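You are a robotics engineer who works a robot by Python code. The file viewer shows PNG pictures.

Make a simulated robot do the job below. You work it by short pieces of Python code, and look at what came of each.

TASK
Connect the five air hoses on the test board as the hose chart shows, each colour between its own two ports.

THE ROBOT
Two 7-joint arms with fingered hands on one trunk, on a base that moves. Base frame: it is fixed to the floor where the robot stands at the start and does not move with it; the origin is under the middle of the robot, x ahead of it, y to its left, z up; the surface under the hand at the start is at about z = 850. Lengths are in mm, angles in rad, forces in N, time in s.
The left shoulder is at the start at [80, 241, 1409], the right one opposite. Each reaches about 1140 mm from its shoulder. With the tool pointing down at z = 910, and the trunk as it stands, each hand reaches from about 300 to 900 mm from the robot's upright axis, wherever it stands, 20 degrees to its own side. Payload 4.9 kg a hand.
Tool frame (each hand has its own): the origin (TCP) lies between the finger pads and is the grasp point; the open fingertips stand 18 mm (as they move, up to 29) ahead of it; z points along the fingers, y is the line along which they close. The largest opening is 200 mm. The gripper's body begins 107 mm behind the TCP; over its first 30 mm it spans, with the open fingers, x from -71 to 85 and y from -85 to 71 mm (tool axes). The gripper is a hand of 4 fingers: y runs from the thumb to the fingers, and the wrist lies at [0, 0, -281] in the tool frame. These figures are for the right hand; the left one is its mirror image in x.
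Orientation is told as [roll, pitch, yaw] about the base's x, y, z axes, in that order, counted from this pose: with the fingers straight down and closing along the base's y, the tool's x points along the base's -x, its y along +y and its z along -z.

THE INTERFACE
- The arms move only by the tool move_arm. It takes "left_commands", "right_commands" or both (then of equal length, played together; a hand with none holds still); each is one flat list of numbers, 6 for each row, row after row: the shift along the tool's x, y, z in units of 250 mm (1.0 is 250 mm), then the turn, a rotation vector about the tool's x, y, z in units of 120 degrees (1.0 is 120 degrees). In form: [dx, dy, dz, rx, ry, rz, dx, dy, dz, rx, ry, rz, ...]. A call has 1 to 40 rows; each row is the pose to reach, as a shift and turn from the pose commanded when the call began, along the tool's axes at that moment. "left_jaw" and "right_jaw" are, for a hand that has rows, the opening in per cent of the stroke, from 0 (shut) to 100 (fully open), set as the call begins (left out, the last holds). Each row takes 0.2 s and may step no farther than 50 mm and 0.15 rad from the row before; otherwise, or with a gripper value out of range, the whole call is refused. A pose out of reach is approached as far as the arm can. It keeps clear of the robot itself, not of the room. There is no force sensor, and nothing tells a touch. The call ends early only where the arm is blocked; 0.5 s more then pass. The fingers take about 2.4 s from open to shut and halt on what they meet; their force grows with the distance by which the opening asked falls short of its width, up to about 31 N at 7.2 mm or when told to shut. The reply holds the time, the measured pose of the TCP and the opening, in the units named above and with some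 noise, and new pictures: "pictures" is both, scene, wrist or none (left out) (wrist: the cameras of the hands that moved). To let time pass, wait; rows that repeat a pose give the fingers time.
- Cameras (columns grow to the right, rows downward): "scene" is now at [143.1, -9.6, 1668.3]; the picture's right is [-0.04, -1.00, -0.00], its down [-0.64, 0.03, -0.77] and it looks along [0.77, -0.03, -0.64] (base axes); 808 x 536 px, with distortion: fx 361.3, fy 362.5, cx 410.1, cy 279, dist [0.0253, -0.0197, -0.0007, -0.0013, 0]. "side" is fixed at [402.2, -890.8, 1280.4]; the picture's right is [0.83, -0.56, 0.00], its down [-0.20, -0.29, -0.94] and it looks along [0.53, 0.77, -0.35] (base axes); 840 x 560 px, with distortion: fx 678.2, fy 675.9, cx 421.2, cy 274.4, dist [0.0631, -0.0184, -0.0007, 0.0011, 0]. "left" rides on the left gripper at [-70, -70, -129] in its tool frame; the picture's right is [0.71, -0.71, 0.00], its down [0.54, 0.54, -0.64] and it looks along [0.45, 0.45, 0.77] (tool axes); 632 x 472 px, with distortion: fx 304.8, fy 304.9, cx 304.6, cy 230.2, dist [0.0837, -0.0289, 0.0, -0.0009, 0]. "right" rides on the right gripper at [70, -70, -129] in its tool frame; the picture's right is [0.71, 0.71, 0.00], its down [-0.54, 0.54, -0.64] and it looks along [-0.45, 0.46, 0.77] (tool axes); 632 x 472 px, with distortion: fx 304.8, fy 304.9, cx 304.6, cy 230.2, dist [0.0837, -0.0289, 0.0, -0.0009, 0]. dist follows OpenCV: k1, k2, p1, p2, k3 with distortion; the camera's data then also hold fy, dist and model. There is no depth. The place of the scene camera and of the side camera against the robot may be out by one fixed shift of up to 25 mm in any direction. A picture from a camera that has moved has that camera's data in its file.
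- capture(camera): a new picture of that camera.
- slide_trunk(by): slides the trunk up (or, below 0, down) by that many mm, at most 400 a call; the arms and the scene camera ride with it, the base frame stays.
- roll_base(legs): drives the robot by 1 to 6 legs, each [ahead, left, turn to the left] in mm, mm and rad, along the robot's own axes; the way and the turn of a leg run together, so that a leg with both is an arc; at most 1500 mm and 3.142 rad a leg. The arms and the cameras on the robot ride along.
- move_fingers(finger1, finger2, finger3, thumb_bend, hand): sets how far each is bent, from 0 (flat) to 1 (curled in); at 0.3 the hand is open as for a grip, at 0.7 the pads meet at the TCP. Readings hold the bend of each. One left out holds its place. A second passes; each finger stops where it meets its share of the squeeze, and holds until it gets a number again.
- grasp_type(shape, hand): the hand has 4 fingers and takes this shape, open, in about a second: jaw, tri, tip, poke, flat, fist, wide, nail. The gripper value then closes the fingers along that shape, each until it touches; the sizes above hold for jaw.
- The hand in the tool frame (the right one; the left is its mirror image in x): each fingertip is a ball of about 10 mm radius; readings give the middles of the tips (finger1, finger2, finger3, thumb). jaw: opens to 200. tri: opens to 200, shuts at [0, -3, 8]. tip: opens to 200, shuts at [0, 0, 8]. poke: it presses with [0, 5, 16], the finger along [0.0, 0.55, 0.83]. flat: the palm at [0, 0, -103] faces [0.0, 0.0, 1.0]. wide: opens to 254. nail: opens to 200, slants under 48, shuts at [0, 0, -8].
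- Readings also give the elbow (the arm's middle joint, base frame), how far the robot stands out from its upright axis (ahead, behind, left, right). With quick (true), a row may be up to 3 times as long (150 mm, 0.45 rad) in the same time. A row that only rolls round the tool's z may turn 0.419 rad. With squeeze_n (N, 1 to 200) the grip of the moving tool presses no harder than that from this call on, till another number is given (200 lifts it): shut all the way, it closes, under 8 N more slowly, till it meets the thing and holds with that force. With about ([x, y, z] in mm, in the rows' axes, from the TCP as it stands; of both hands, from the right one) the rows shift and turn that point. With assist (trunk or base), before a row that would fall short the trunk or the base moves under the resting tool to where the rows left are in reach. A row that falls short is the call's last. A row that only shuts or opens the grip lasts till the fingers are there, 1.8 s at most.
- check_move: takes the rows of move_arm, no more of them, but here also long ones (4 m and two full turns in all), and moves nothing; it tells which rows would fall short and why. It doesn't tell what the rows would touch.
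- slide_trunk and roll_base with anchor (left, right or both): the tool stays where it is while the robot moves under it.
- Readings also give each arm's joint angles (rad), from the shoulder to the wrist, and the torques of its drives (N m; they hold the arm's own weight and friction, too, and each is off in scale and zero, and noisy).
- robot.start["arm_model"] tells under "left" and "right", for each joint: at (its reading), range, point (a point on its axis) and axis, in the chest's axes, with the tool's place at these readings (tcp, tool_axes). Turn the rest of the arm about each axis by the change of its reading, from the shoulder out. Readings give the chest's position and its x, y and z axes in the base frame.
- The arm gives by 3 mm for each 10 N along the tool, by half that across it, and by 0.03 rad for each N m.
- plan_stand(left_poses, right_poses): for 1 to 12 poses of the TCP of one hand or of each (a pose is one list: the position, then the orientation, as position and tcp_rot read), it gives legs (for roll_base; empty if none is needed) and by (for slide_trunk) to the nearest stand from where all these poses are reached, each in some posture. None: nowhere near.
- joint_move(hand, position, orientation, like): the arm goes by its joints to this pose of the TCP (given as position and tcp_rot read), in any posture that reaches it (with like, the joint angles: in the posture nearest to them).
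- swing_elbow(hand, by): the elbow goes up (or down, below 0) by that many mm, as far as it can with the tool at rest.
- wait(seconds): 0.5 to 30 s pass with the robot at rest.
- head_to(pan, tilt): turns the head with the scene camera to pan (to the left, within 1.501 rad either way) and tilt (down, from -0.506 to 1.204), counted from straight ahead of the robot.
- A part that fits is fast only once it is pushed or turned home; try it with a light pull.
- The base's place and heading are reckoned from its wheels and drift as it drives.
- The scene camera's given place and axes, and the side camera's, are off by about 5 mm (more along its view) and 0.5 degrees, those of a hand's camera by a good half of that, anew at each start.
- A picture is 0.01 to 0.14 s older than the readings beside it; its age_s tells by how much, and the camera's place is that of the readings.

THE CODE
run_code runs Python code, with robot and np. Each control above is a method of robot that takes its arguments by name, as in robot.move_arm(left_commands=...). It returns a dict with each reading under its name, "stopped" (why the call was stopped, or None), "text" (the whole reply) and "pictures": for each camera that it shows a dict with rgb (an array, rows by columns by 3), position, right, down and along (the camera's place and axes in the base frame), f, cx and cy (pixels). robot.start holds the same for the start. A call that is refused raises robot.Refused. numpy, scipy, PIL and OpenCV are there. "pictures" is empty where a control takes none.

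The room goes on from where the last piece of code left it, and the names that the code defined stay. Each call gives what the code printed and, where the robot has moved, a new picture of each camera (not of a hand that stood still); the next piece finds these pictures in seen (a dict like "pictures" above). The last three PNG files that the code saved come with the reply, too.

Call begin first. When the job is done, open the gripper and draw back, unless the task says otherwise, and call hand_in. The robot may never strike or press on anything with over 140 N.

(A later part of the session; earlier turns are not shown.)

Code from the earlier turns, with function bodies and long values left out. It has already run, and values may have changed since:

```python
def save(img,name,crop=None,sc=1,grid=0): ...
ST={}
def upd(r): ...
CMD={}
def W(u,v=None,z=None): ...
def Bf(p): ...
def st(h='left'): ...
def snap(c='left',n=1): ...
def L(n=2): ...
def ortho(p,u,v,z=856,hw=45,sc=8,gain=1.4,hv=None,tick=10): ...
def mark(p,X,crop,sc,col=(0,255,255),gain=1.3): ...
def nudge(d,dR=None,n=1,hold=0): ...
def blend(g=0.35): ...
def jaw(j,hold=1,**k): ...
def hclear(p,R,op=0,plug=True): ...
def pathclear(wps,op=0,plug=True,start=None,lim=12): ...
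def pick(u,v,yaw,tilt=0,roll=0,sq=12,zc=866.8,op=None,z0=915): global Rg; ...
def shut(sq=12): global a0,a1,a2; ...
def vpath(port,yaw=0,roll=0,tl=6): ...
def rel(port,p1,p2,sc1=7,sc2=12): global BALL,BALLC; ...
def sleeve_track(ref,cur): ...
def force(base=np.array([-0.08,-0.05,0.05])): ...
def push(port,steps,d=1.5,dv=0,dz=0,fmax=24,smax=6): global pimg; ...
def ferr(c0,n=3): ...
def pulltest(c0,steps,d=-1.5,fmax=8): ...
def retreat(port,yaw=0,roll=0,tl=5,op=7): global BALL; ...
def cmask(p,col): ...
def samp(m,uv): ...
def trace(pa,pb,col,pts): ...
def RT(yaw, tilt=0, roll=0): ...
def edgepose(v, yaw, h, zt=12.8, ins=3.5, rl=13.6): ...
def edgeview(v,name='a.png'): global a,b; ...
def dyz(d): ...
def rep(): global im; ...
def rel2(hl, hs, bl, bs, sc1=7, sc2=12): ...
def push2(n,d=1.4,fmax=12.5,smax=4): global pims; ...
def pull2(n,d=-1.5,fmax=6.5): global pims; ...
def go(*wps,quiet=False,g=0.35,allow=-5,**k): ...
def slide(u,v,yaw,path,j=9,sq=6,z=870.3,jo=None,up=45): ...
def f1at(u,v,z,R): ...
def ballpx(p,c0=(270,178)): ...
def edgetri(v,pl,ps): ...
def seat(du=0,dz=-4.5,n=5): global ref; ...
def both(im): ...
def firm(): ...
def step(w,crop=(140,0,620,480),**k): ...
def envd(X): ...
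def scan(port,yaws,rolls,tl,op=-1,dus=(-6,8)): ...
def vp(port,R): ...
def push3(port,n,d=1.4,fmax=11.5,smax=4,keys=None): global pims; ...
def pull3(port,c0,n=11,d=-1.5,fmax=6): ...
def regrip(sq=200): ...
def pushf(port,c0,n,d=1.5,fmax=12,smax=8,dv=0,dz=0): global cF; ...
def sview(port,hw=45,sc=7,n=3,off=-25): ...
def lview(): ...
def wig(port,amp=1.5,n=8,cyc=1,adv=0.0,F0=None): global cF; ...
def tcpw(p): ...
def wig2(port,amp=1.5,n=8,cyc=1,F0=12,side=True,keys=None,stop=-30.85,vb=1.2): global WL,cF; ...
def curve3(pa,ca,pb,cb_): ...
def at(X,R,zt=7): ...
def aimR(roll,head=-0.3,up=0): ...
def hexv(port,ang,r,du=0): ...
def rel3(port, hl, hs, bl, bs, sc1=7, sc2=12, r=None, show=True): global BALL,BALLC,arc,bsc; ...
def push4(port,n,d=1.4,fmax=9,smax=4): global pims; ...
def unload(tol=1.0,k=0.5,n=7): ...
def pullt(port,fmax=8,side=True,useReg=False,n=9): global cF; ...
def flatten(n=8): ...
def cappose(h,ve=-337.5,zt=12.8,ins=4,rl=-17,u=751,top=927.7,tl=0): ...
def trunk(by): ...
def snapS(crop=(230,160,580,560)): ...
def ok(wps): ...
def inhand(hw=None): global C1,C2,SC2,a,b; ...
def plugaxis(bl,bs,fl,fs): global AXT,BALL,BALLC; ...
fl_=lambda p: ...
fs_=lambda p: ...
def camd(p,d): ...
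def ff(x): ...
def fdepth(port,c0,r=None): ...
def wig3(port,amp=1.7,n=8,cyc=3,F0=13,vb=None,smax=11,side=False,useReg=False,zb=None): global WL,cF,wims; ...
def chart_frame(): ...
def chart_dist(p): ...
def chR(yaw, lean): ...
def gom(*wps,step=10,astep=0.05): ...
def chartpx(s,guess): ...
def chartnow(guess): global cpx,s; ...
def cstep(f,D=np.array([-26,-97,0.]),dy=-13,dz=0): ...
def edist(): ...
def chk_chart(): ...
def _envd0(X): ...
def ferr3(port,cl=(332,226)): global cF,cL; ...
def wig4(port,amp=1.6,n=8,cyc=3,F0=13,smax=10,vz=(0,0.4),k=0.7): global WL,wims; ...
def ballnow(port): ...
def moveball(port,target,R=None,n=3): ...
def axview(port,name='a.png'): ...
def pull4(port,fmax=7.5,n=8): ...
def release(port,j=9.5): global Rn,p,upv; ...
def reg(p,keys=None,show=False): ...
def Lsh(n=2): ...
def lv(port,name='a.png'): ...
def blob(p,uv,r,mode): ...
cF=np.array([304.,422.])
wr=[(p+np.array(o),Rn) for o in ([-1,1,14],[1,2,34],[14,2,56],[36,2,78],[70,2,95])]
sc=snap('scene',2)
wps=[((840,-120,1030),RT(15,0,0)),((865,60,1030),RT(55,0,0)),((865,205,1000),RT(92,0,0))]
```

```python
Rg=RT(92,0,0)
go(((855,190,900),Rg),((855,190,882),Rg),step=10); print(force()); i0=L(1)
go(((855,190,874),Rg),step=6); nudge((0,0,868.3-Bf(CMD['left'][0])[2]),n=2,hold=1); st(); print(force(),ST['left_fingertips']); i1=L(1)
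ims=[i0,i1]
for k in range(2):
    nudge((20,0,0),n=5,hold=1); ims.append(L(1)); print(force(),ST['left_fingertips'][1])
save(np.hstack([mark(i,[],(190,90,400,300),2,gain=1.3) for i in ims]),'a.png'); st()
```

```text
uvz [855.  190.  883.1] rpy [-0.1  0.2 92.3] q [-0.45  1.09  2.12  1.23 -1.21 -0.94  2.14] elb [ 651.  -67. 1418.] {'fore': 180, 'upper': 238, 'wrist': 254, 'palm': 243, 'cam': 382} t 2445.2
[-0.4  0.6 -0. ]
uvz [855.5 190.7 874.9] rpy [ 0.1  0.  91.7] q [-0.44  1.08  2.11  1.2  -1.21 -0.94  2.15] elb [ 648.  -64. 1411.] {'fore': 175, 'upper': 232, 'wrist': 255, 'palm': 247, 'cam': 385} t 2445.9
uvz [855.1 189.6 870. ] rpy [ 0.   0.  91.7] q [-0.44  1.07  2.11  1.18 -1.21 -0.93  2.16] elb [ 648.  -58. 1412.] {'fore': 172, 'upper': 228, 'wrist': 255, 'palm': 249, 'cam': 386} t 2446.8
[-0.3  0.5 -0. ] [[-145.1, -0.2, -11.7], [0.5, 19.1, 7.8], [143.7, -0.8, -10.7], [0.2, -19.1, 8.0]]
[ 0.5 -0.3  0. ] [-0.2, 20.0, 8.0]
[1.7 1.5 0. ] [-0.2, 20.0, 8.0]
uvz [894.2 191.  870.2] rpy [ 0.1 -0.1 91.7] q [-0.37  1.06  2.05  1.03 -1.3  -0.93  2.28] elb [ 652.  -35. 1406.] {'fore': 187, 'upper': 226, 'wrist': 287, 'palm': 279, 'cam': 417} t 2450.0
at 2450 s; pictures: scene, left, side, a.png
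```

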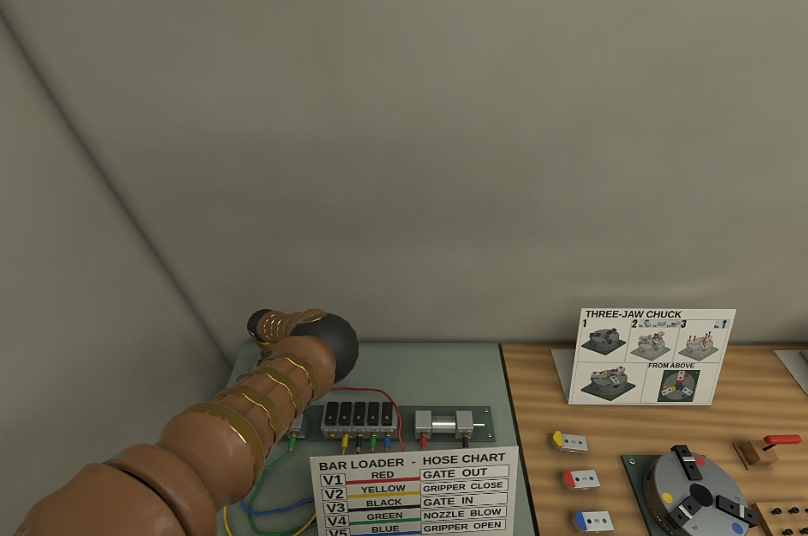

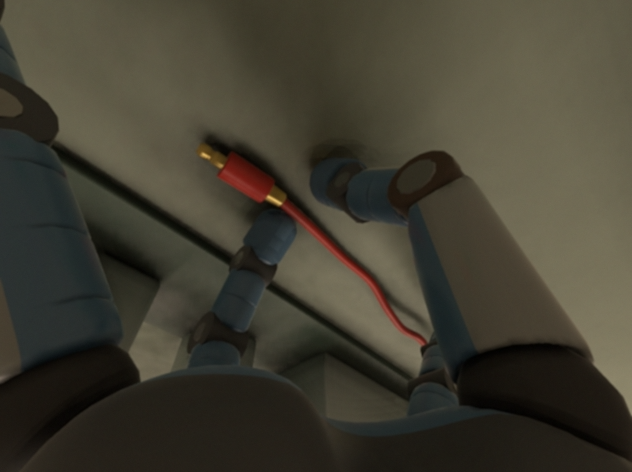

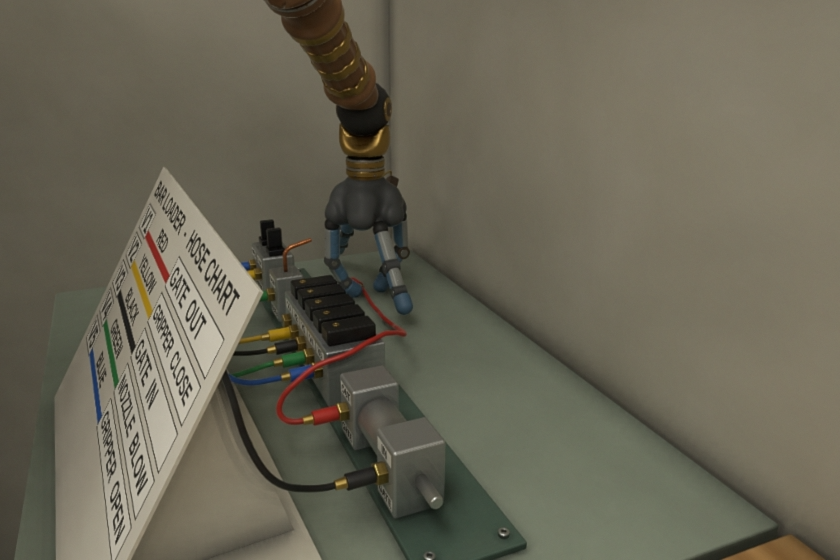

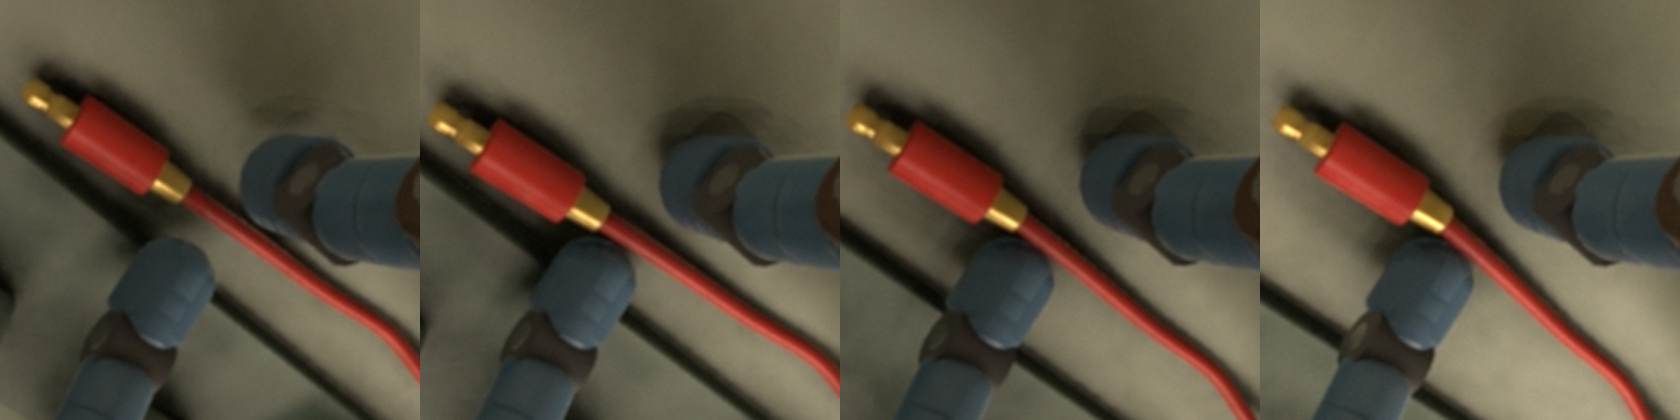

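```python
nudge((8,0,0),n=3,hold=1); nudge((-7,0,0),n=3,hold=2); i1=ortho(L(2),885,215,857)
nudge((0,0,20),n=4,hold=1); blend(0.5); go(((892,205,925),Rg)); upd(robot.wait(seconds=1)); save(np.hstack([i1,ortho(L(3),885,215,857)]),'a.png')
```

```text
uvz [891.8 205.2 925.5] rpy [-0.2 -0.1 91.7] q [-0.41  1.15  2.06  1.21 -1.29 -0.99  2.17] elb [ 670.  -52. 1443.] {'fore': 224, 'upper': 263, 'wrist': 292, 'palm': 269, 'cam': 410} t 2454.4
at 2455 s; pictures: scene, left, side, a.png
```

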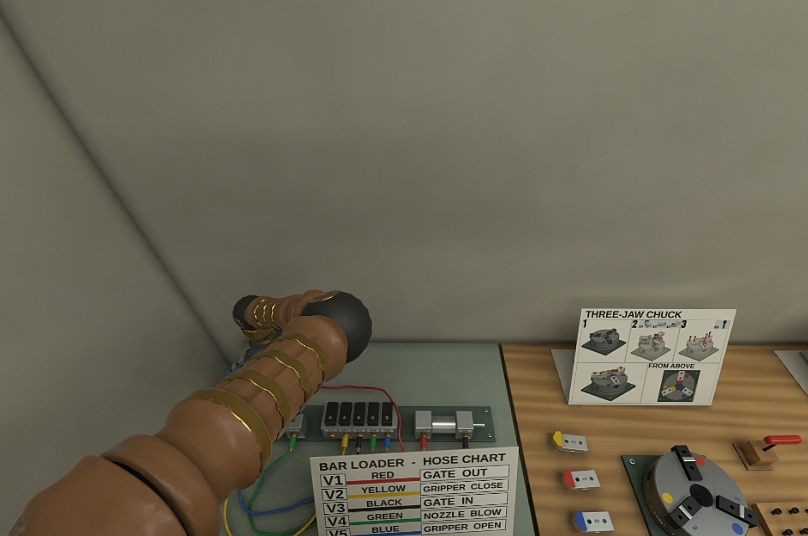

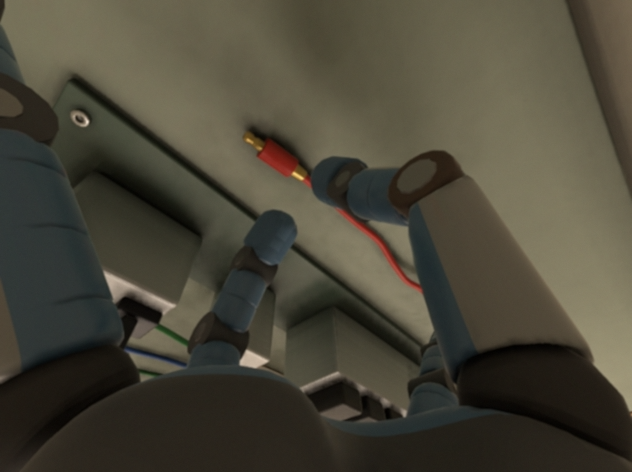

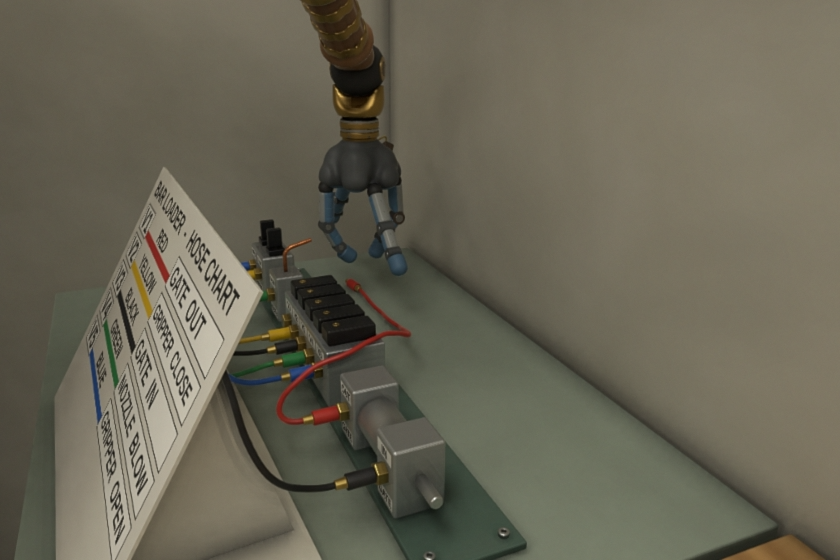

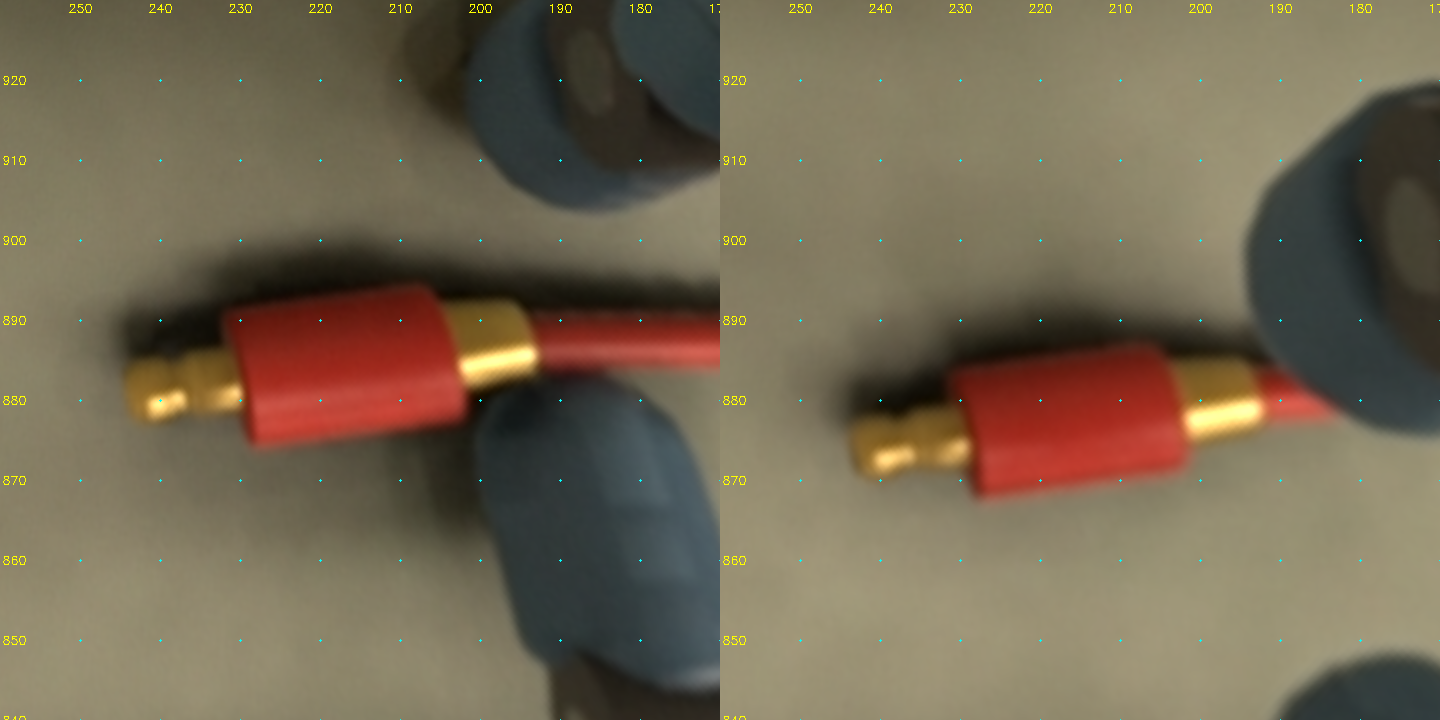

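```python
go(((880,205,925),RT(97.5,0,0))); upd(robot.wait(seconds=1)); i1=ortho(L(3),877,215,857); save(i1,'a.png')
```

```text
uvz [880.  203.6 925.7] rpy [ 0.1 -0.1 97.8] q [-0.42  1.16  2.08  1.25 -1.27 -0.99  2.25] elb [ 667.  -63. 1442.] {'fore': 220, 'upper': 265, 'wrist': 282, 'palm': 259, 'cam': 398} t 2456.1
at 2457 s; pictures: scene, left, side, a.png
```

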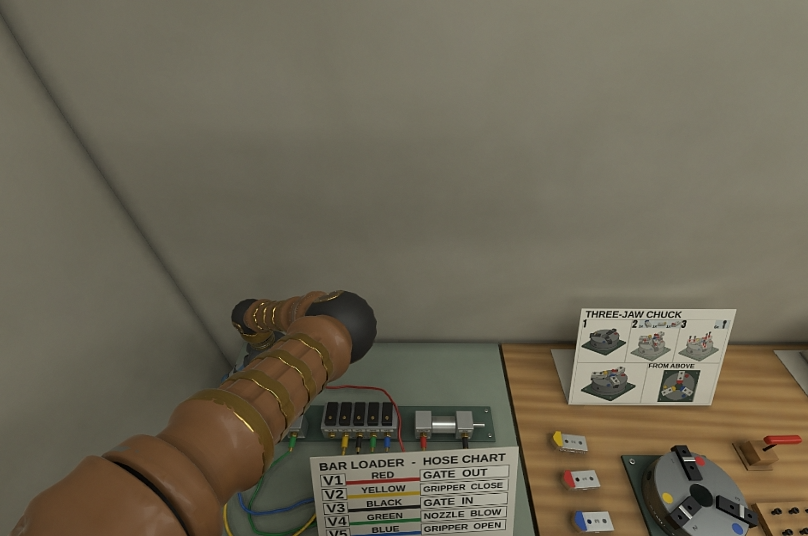

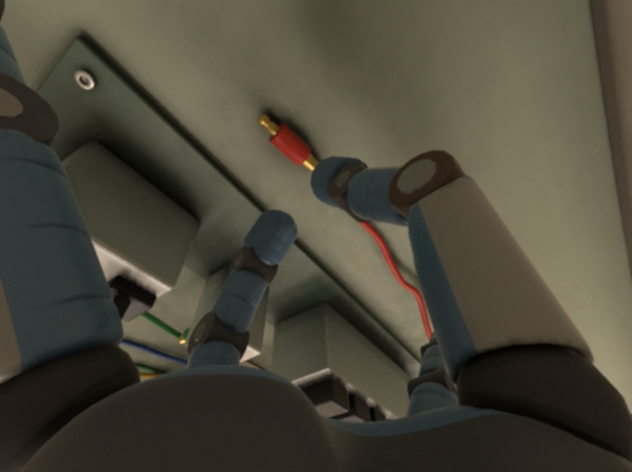

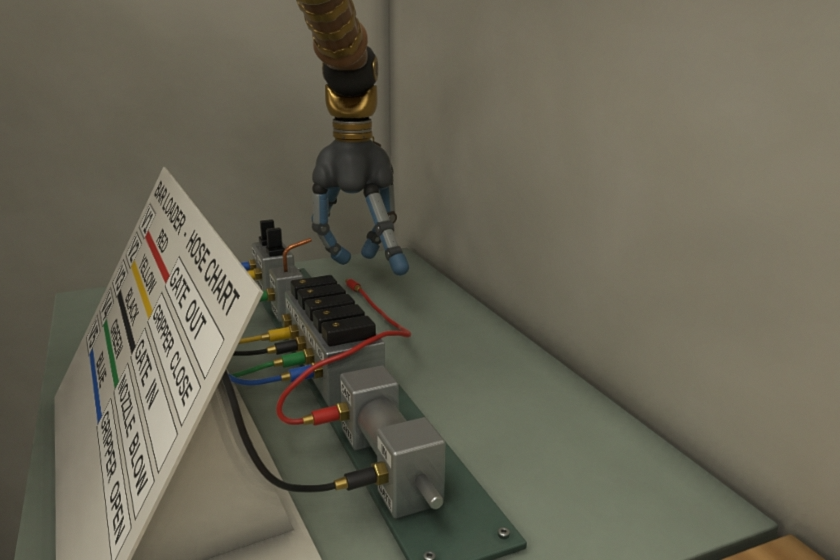

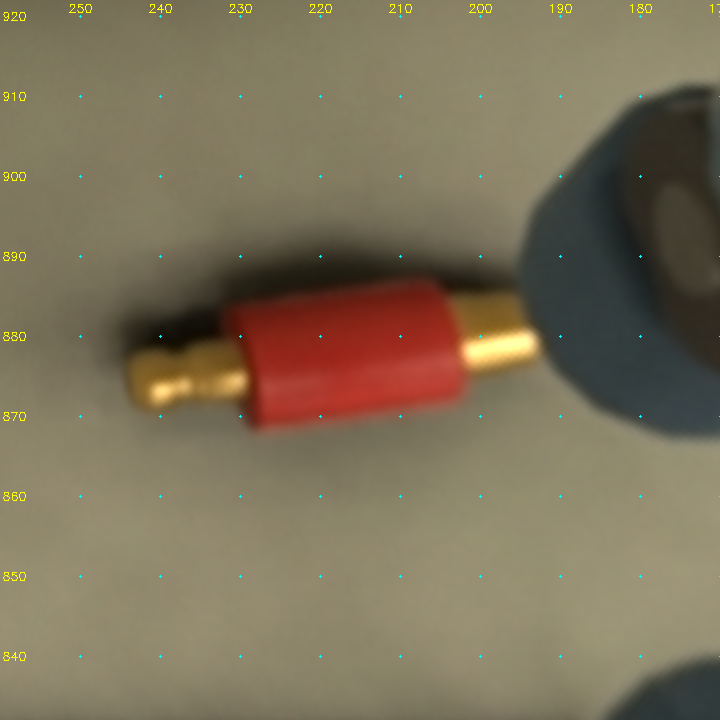

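```python
pick(878,213.6,98); print(force()); l=L(2); save(mark(l,[],(220,120,400,300),4,gain=1.6),'a.png')
```

```text
uvz [879.7 211.9 869.9] rpy [-0.3  0.  98.1] q [-0.35  1.07  2.08  1.08 -1.27 -0.92  2.31] elb [ 658.  -28. 1409.] {'fore': 187, 'upper': 229, 'wrist': 286, 'palm': 278, 'cam': 414} t 2461.5
[[-145.1, -0.2, -11.7], [-0.2, 20.0, 8.0], [143.7, -0.8, -10.7], [-0.1, -19.6, 7.2]]
[-0.8  0.1 -0. ]
at 2462 s; pictures: scene, left, side, a.png
```

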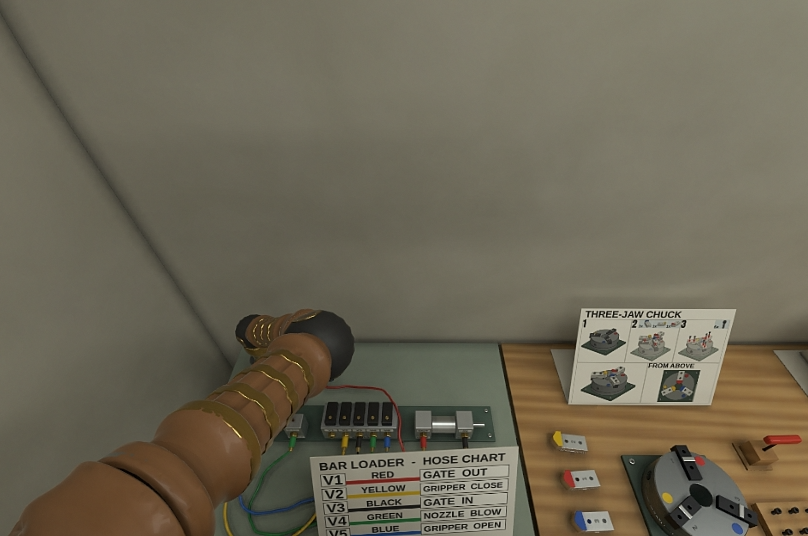

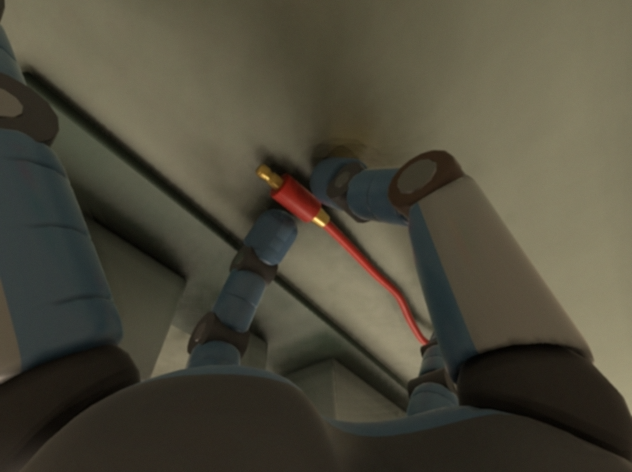

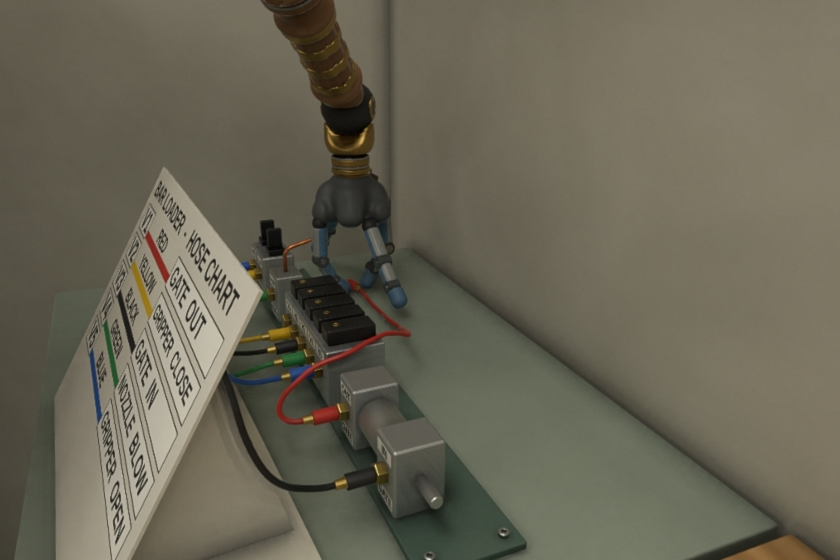

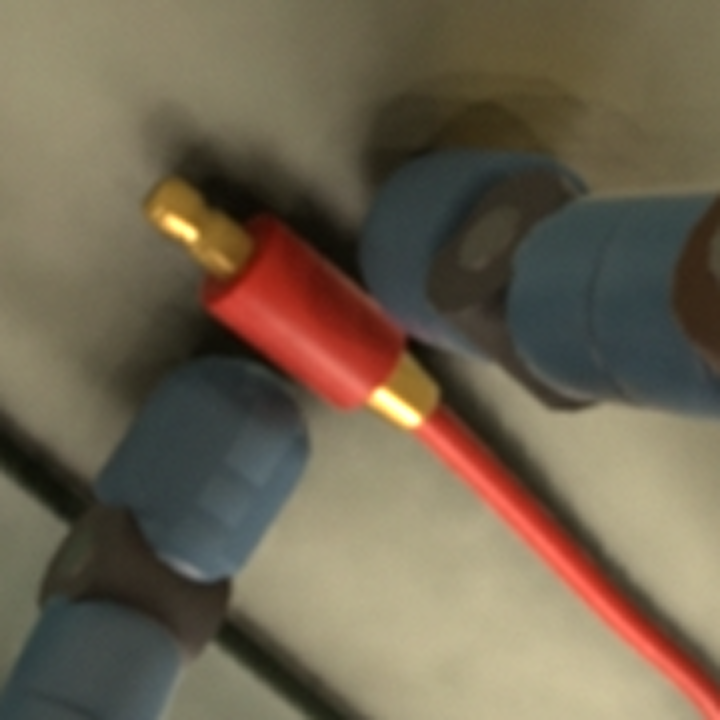

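```python
nudge((-0.8,2.0,1.5),n=2,hold=1); nudge((0,0,-1.2),hold=1); st(); shut(); st(); l=L(2); save(mark(l,[],(220,120,400,300),5,gain=1.6),'b.png')
```

```text
uvz [877.5 215.1 870. ] rpy [-0.2  0.2 98.3] q [-0.34  1.07  2.08  1.08 -1.27 -0.92  2.31] elb [ 657.  -24. 1410.] {'fore': 187, 'upper': 229, 'wrist': 287, 'palm': 279, 'cam': 415} t 2463.0
w 11.0 [0.22, 0.68, 0.19, 0.68] [[-121.3, -0.6, 3.5], [-0.1, 15.0, 7.1], [126.2, -0.3, 2.1], [-0.1, -13.1, 8.1]]
[[-116.4, -0.1, 6.5], [-0.1, 15.0, 7.1], [117.1, 0.2, 5.8], [-0.1, -13.1, 8.1]] [0.26, 0.68, 0.25, 0.68]
uvz [877.5 214.6 896.8] rpy [-0.2  0.2 98.1] q [-0.38  1.11  2.07  1.18 -1.26 -0.96  2.26] elb [ 662.  -47. 1426.] {'fore': 203, 'upper': 245, 'wrist': 285, 'palm': 269, 'cam': 407} t 2466.8
at 2467 s; pictures: scene, left, side, a.png, b.png
```

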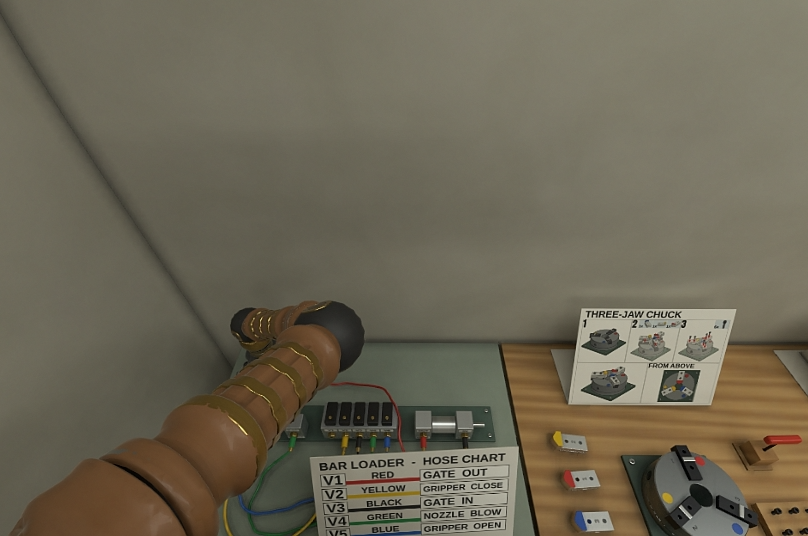

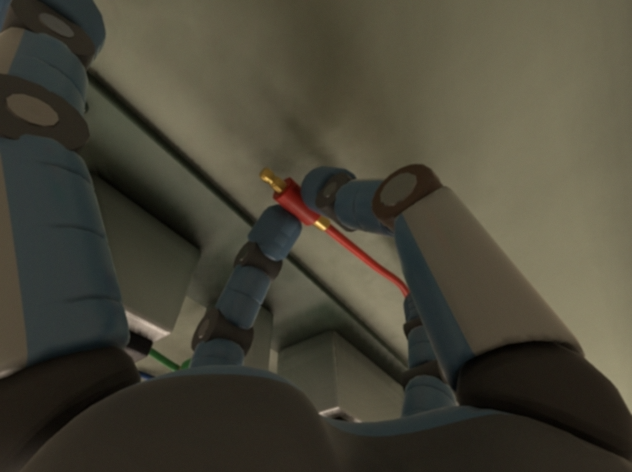

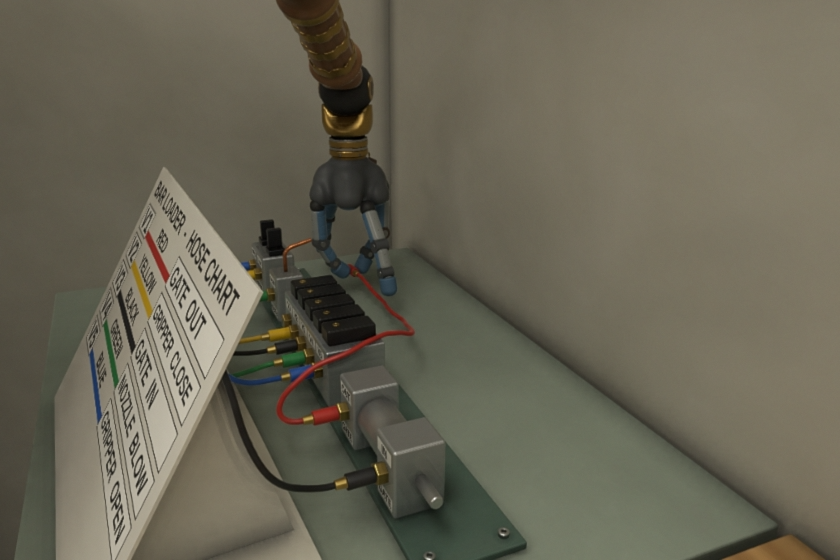

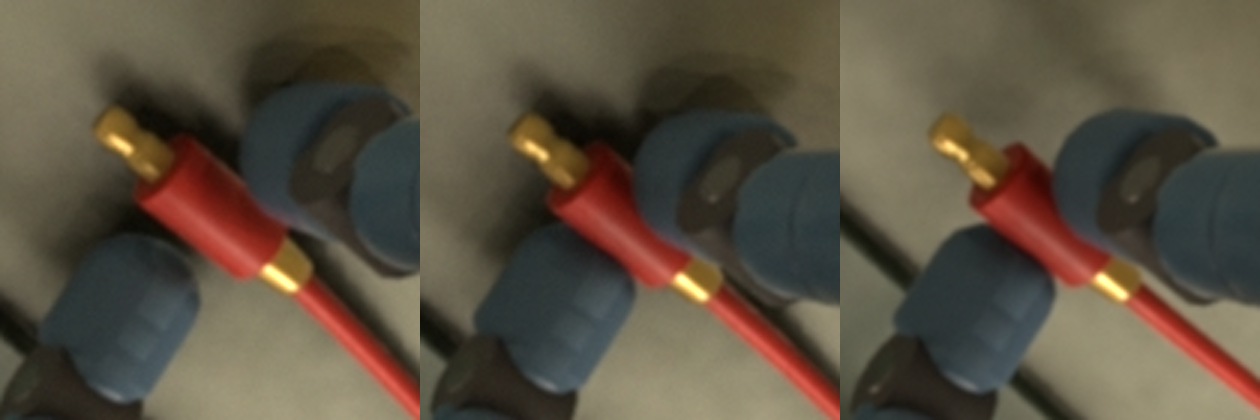

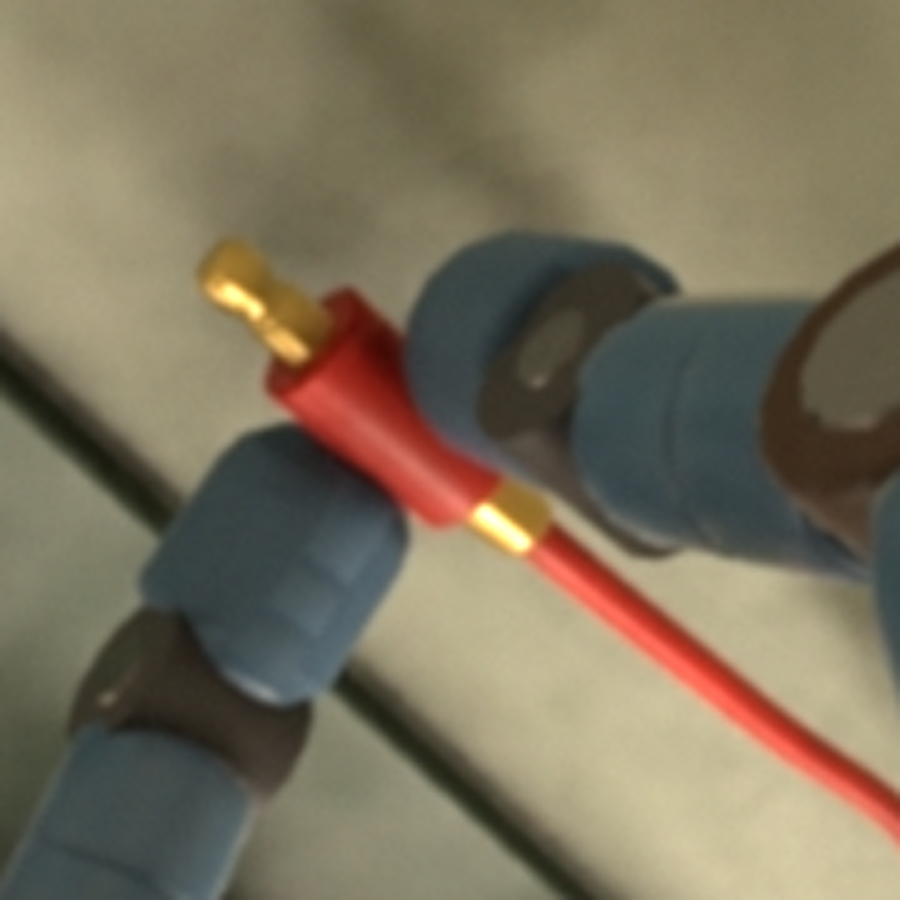

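```python
ref=L(2); cb=(220+233/5,120+275/5); cf=(220+513/5,120+517/5); flatten(); print(both(L(2)))
w0=((858,200,900),RT(92,0,-10)); w1=edgepose(190,90,16,rl=17); w2=edgepose(190,90,4,rl=17)
print(pathclear([w0,w1,w2])); print(pathclear([edgepose(184,90,16,rl=17),edgepose(184,90,-5,rl=17)]));print(pathclear([edgepose(190,90,16,rl=17),edgepose(190,90,-5,rl=17)]))
```

```text
[0.01, 0.68, 0.1, 0.68] [[-139.7, -0.1, -9.6], [-0.1, 15.0, 7.1], [138.9, -0.5, -9.1], [-0.1, -13.1, 8.1]]
(array([0.12, 0.32]), array([0.04, 0.12]))
[858 200 900] {}
[820.5 190.  893.2] {'pinch-grip': 10.2}
[820.5 190.  881.2] {'pinch-plate': 5.3, 'pinch-grip': 7.5, 'plug-plate': 9.9, 'pinch-table': 10.5}
5.297454793770003
[820.5 184.  893.2] {}
[820.5 184.  872.2] {'pinch-plate': -0.5, 'plug-plate': 0.9, 'pinch-table': 1.5, 'nip-plate': 3.4, 'plug-table': 8.9, 'nip-table': 11.4, 'pinch-grip': 11.7}
-0.46839067968979364
[820.5 190.  893.2] {'pinch-grip': 10.2}
[820.5 190.  872.2] {'pinch-plate': -0.5, 'plug-plate': 0.9, 'pinch-table': 1.5, 'nip-plate': 3.4, 'pinch-grip': 6.1, 'plug-table': 8.9, 'nip-table': 11.4}
-0.46839067968968706
at 2472 s; pictures: scene, left, side
```

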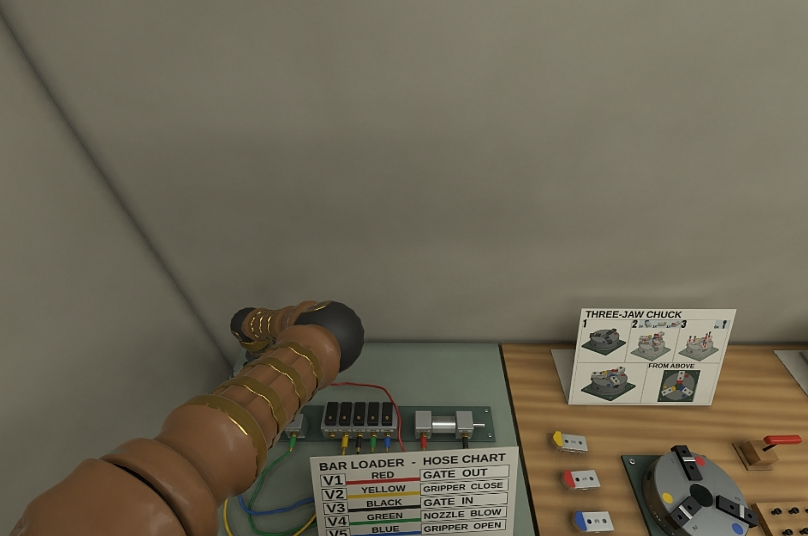

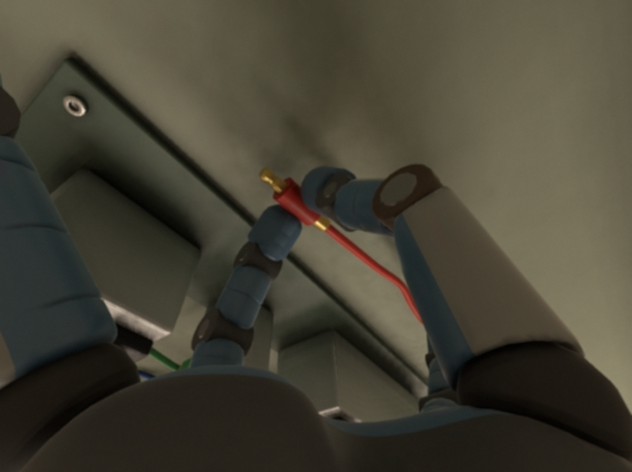

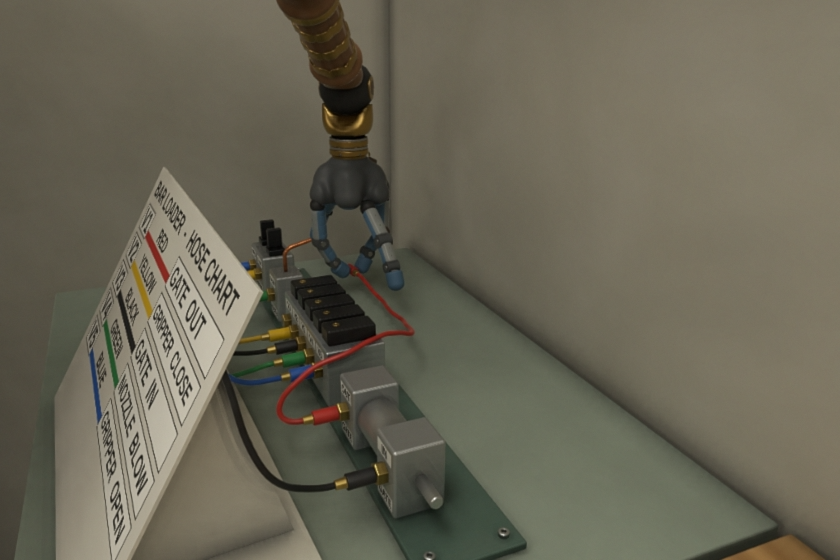

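```python
go(((858,195,900),RT(92,0,-10)),edgepose(184,90,16,rl=17),step=15); print(both(L(2)),force()); go(edgepose(184,90,4,rl=17),step=8); print(both(L(2)),force()); edgeview(184)
```

```text
uvz [820.8 183.5 893.8] rpy [17.   0.3 89.8] q [-0.39  1.06  2.02  1.04 -1.53 -1.17  2.39] elb [ 655.  -39. 1409.] {'fore': 194, 'upper': 229, 'wrist': 270, 'palm': 241, 'cam': 384} t 2473.7
(array([-0.3 , -1.31]), array([0.27, 0.43])) [-2.2  0.5  0.6]
uvz [821.2 183.8 881. ] rpy [17.1  0.4 89.8] q [-0.37  1.04  2.01  1.   -1.52 -1.16  2.41] elb [ 653.  -31. 1400.] {'fore': 187, 'upper': 221, 'wrist': 273, 'palm': 245, 'cam': 388} t 2474.5
(array([-0.21, -1.16]), array([0.52, 0.74])) [-1.4  0.6  0.4]
at 2474 s; pictures: scene, left, side, a.png
```

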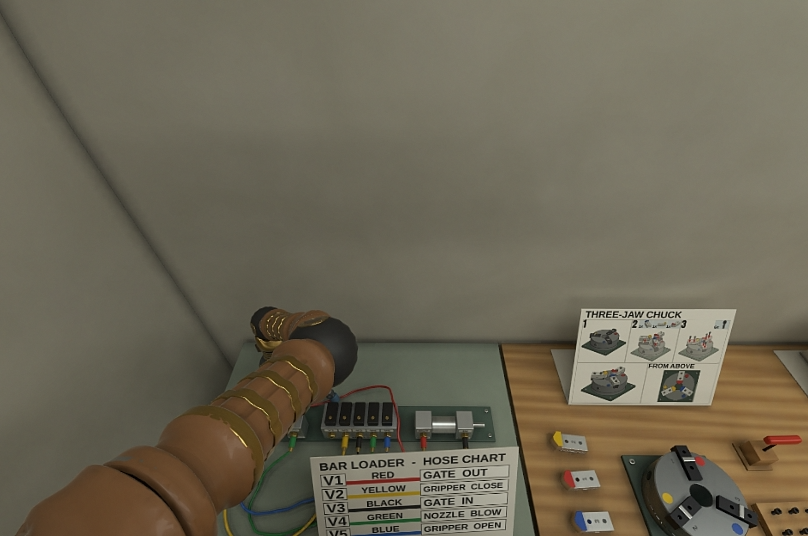

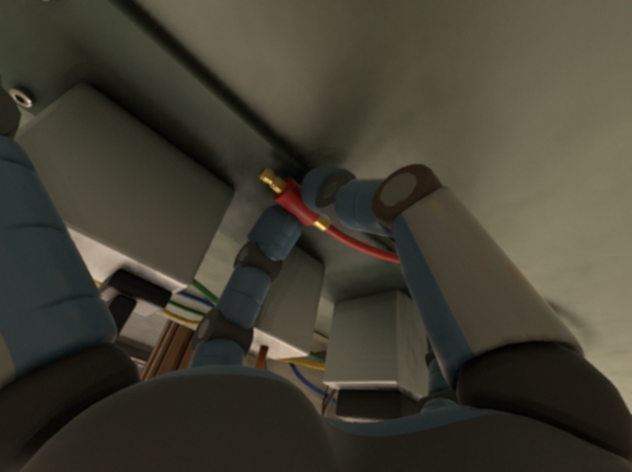

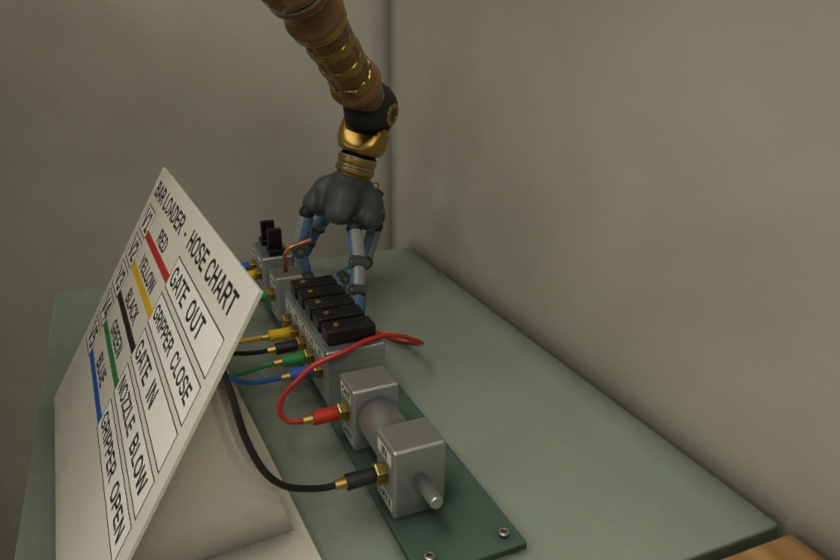

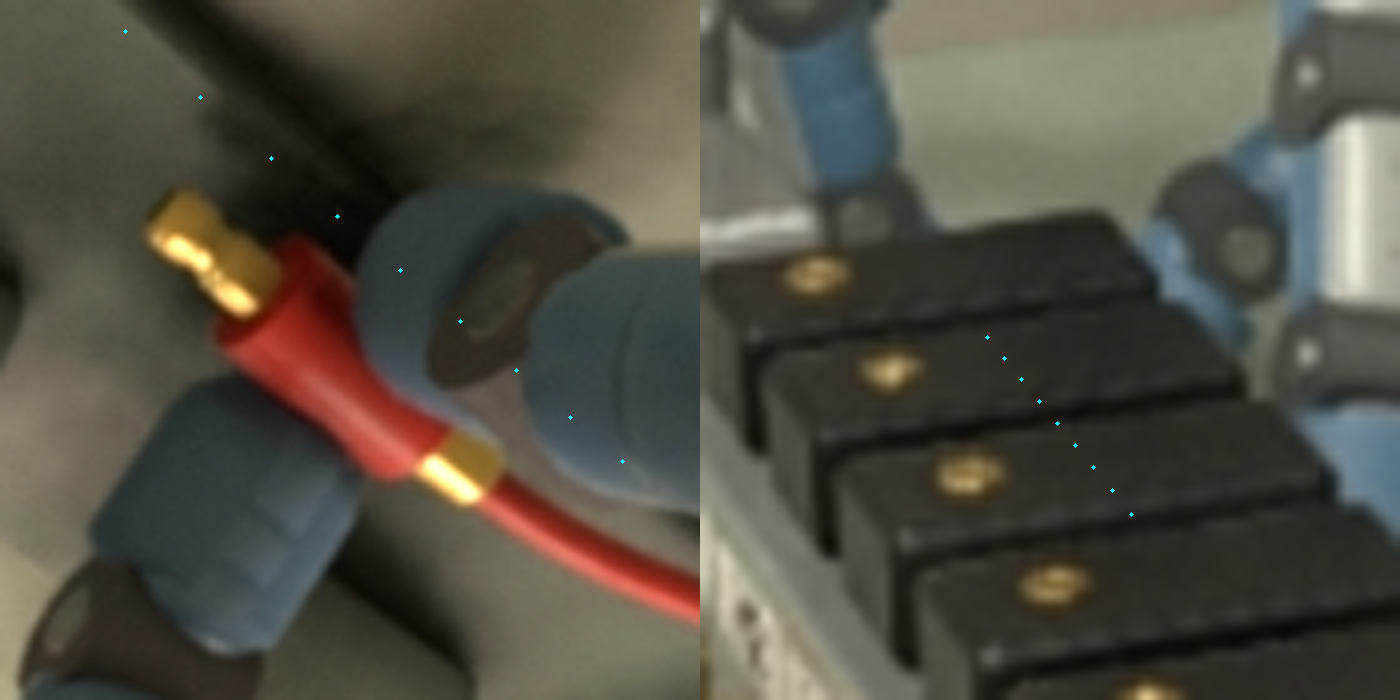

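```python
seat(du=3.0,dz=-4,n=7); edgeview(184)
```

```text
(array([0.16, 0.05]), 1.0) dy,dz [-0.16 -0.25] [-2.   0.1  0.6] [824.2 183.2 876.6] cmd [823.8 183.9 877.2] [[-0.1, 15.0, 7.1], [-0.1, -13.1, 8.1]] [-1.42, 30.82, -8.09, 0.0]
(array([-0.  , -0.45]), 0.99) dy,dz [0.07 0.56] [-1.5  0.3  0.5] [824.2 182.9 876.7] cmd [823.8 183.9 877.2] [[0.0, 15.7, 8.0], [-0.3, -13.5, 7.9]] [0.21, 29.65, -7.0, -0.03]
(array([ 0.13, -0.04]), 0.99) dy,dz [-0.12 -0.1 ] [-2.   0.2  0.6] [823.4 183.3 876.4] cmd [823.4 183.9 875.8] [[0.0, 15.7, 8.0], [-0.3, -13.5, 7.9]] [-0.88, 29.57, -7.29, 0.36]
(array([-0.74,  0.44]), 0.99) dy,dz [0.64 0.33] [-1.3 -0.3  0.4] [823.9 182.5 876.8] cmd [823.  183.9 874.5] [[0.2, 15.7, 9.3], [0.2, -12.8, 8.0]] [-1.33, 29.01, -7.2, 0.41]
(array([-1.57,  2.08]), 0.99) dy,dz [ 1.17 -0.73] [-1.3 -0.1  0.4] [822.3 184.3 875.2] cmd [822.6 183.9 873.1] [[0.7, 17.4, 8.6], [0.2, -12.8, 8.0]] [-0.75, 27.29, -7.55, -0.22]
(array([-2.54,  5.02]), 0.99) dy,dz [ 1.63 -3.26] [-1.   0.7  0.3] [822.4 182.7 873.9] cmd [822.1 183.9 871.8] [[0.4, 18.7, 10.8], [0.2, -12.8, 8.0]] [-0.19, 28.75, -7.61, -0.46]
(array([-2.68,  5.44]), 0.98) dy,dz [ 1.69 -3.62] [ 0.5  0.8 -0.2] [822.6 182.7 873.7] cmd [821.7 183.9 870.5] [[0.4, 18.7, 10.8], [0.2, -12.8, 8.0]] [-1.07, 28.62, -6.51, 0.23]
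(array([-3.37,  5.32]), 0.98) dy,dz [ 2.38 -2.65] [ 0.8 -0.5 -0.2] [822.5 182.3 873.4] cmd [821.3 183.9 869.1] [[-0.7, 18.5, 9.0], [0.2, -12.8, 8.0]] [-1.03, 25.81, -5.7, 0.4]
(array([-3.41,  5.62]), 0.99) dy,dz [ 2.37 -2.98] [ 0.5  0.2 -0.2] [822.  183.5 872.2] cmd [820.9 183.9 867.8] [[-0.5, 17.6, 8.0], [0.2, -12.8, 8.0]] [-0.69, 25.07, -5.37, -0.09]
at 2483 s; pictures: scene, left, side, b.png, a.png
```

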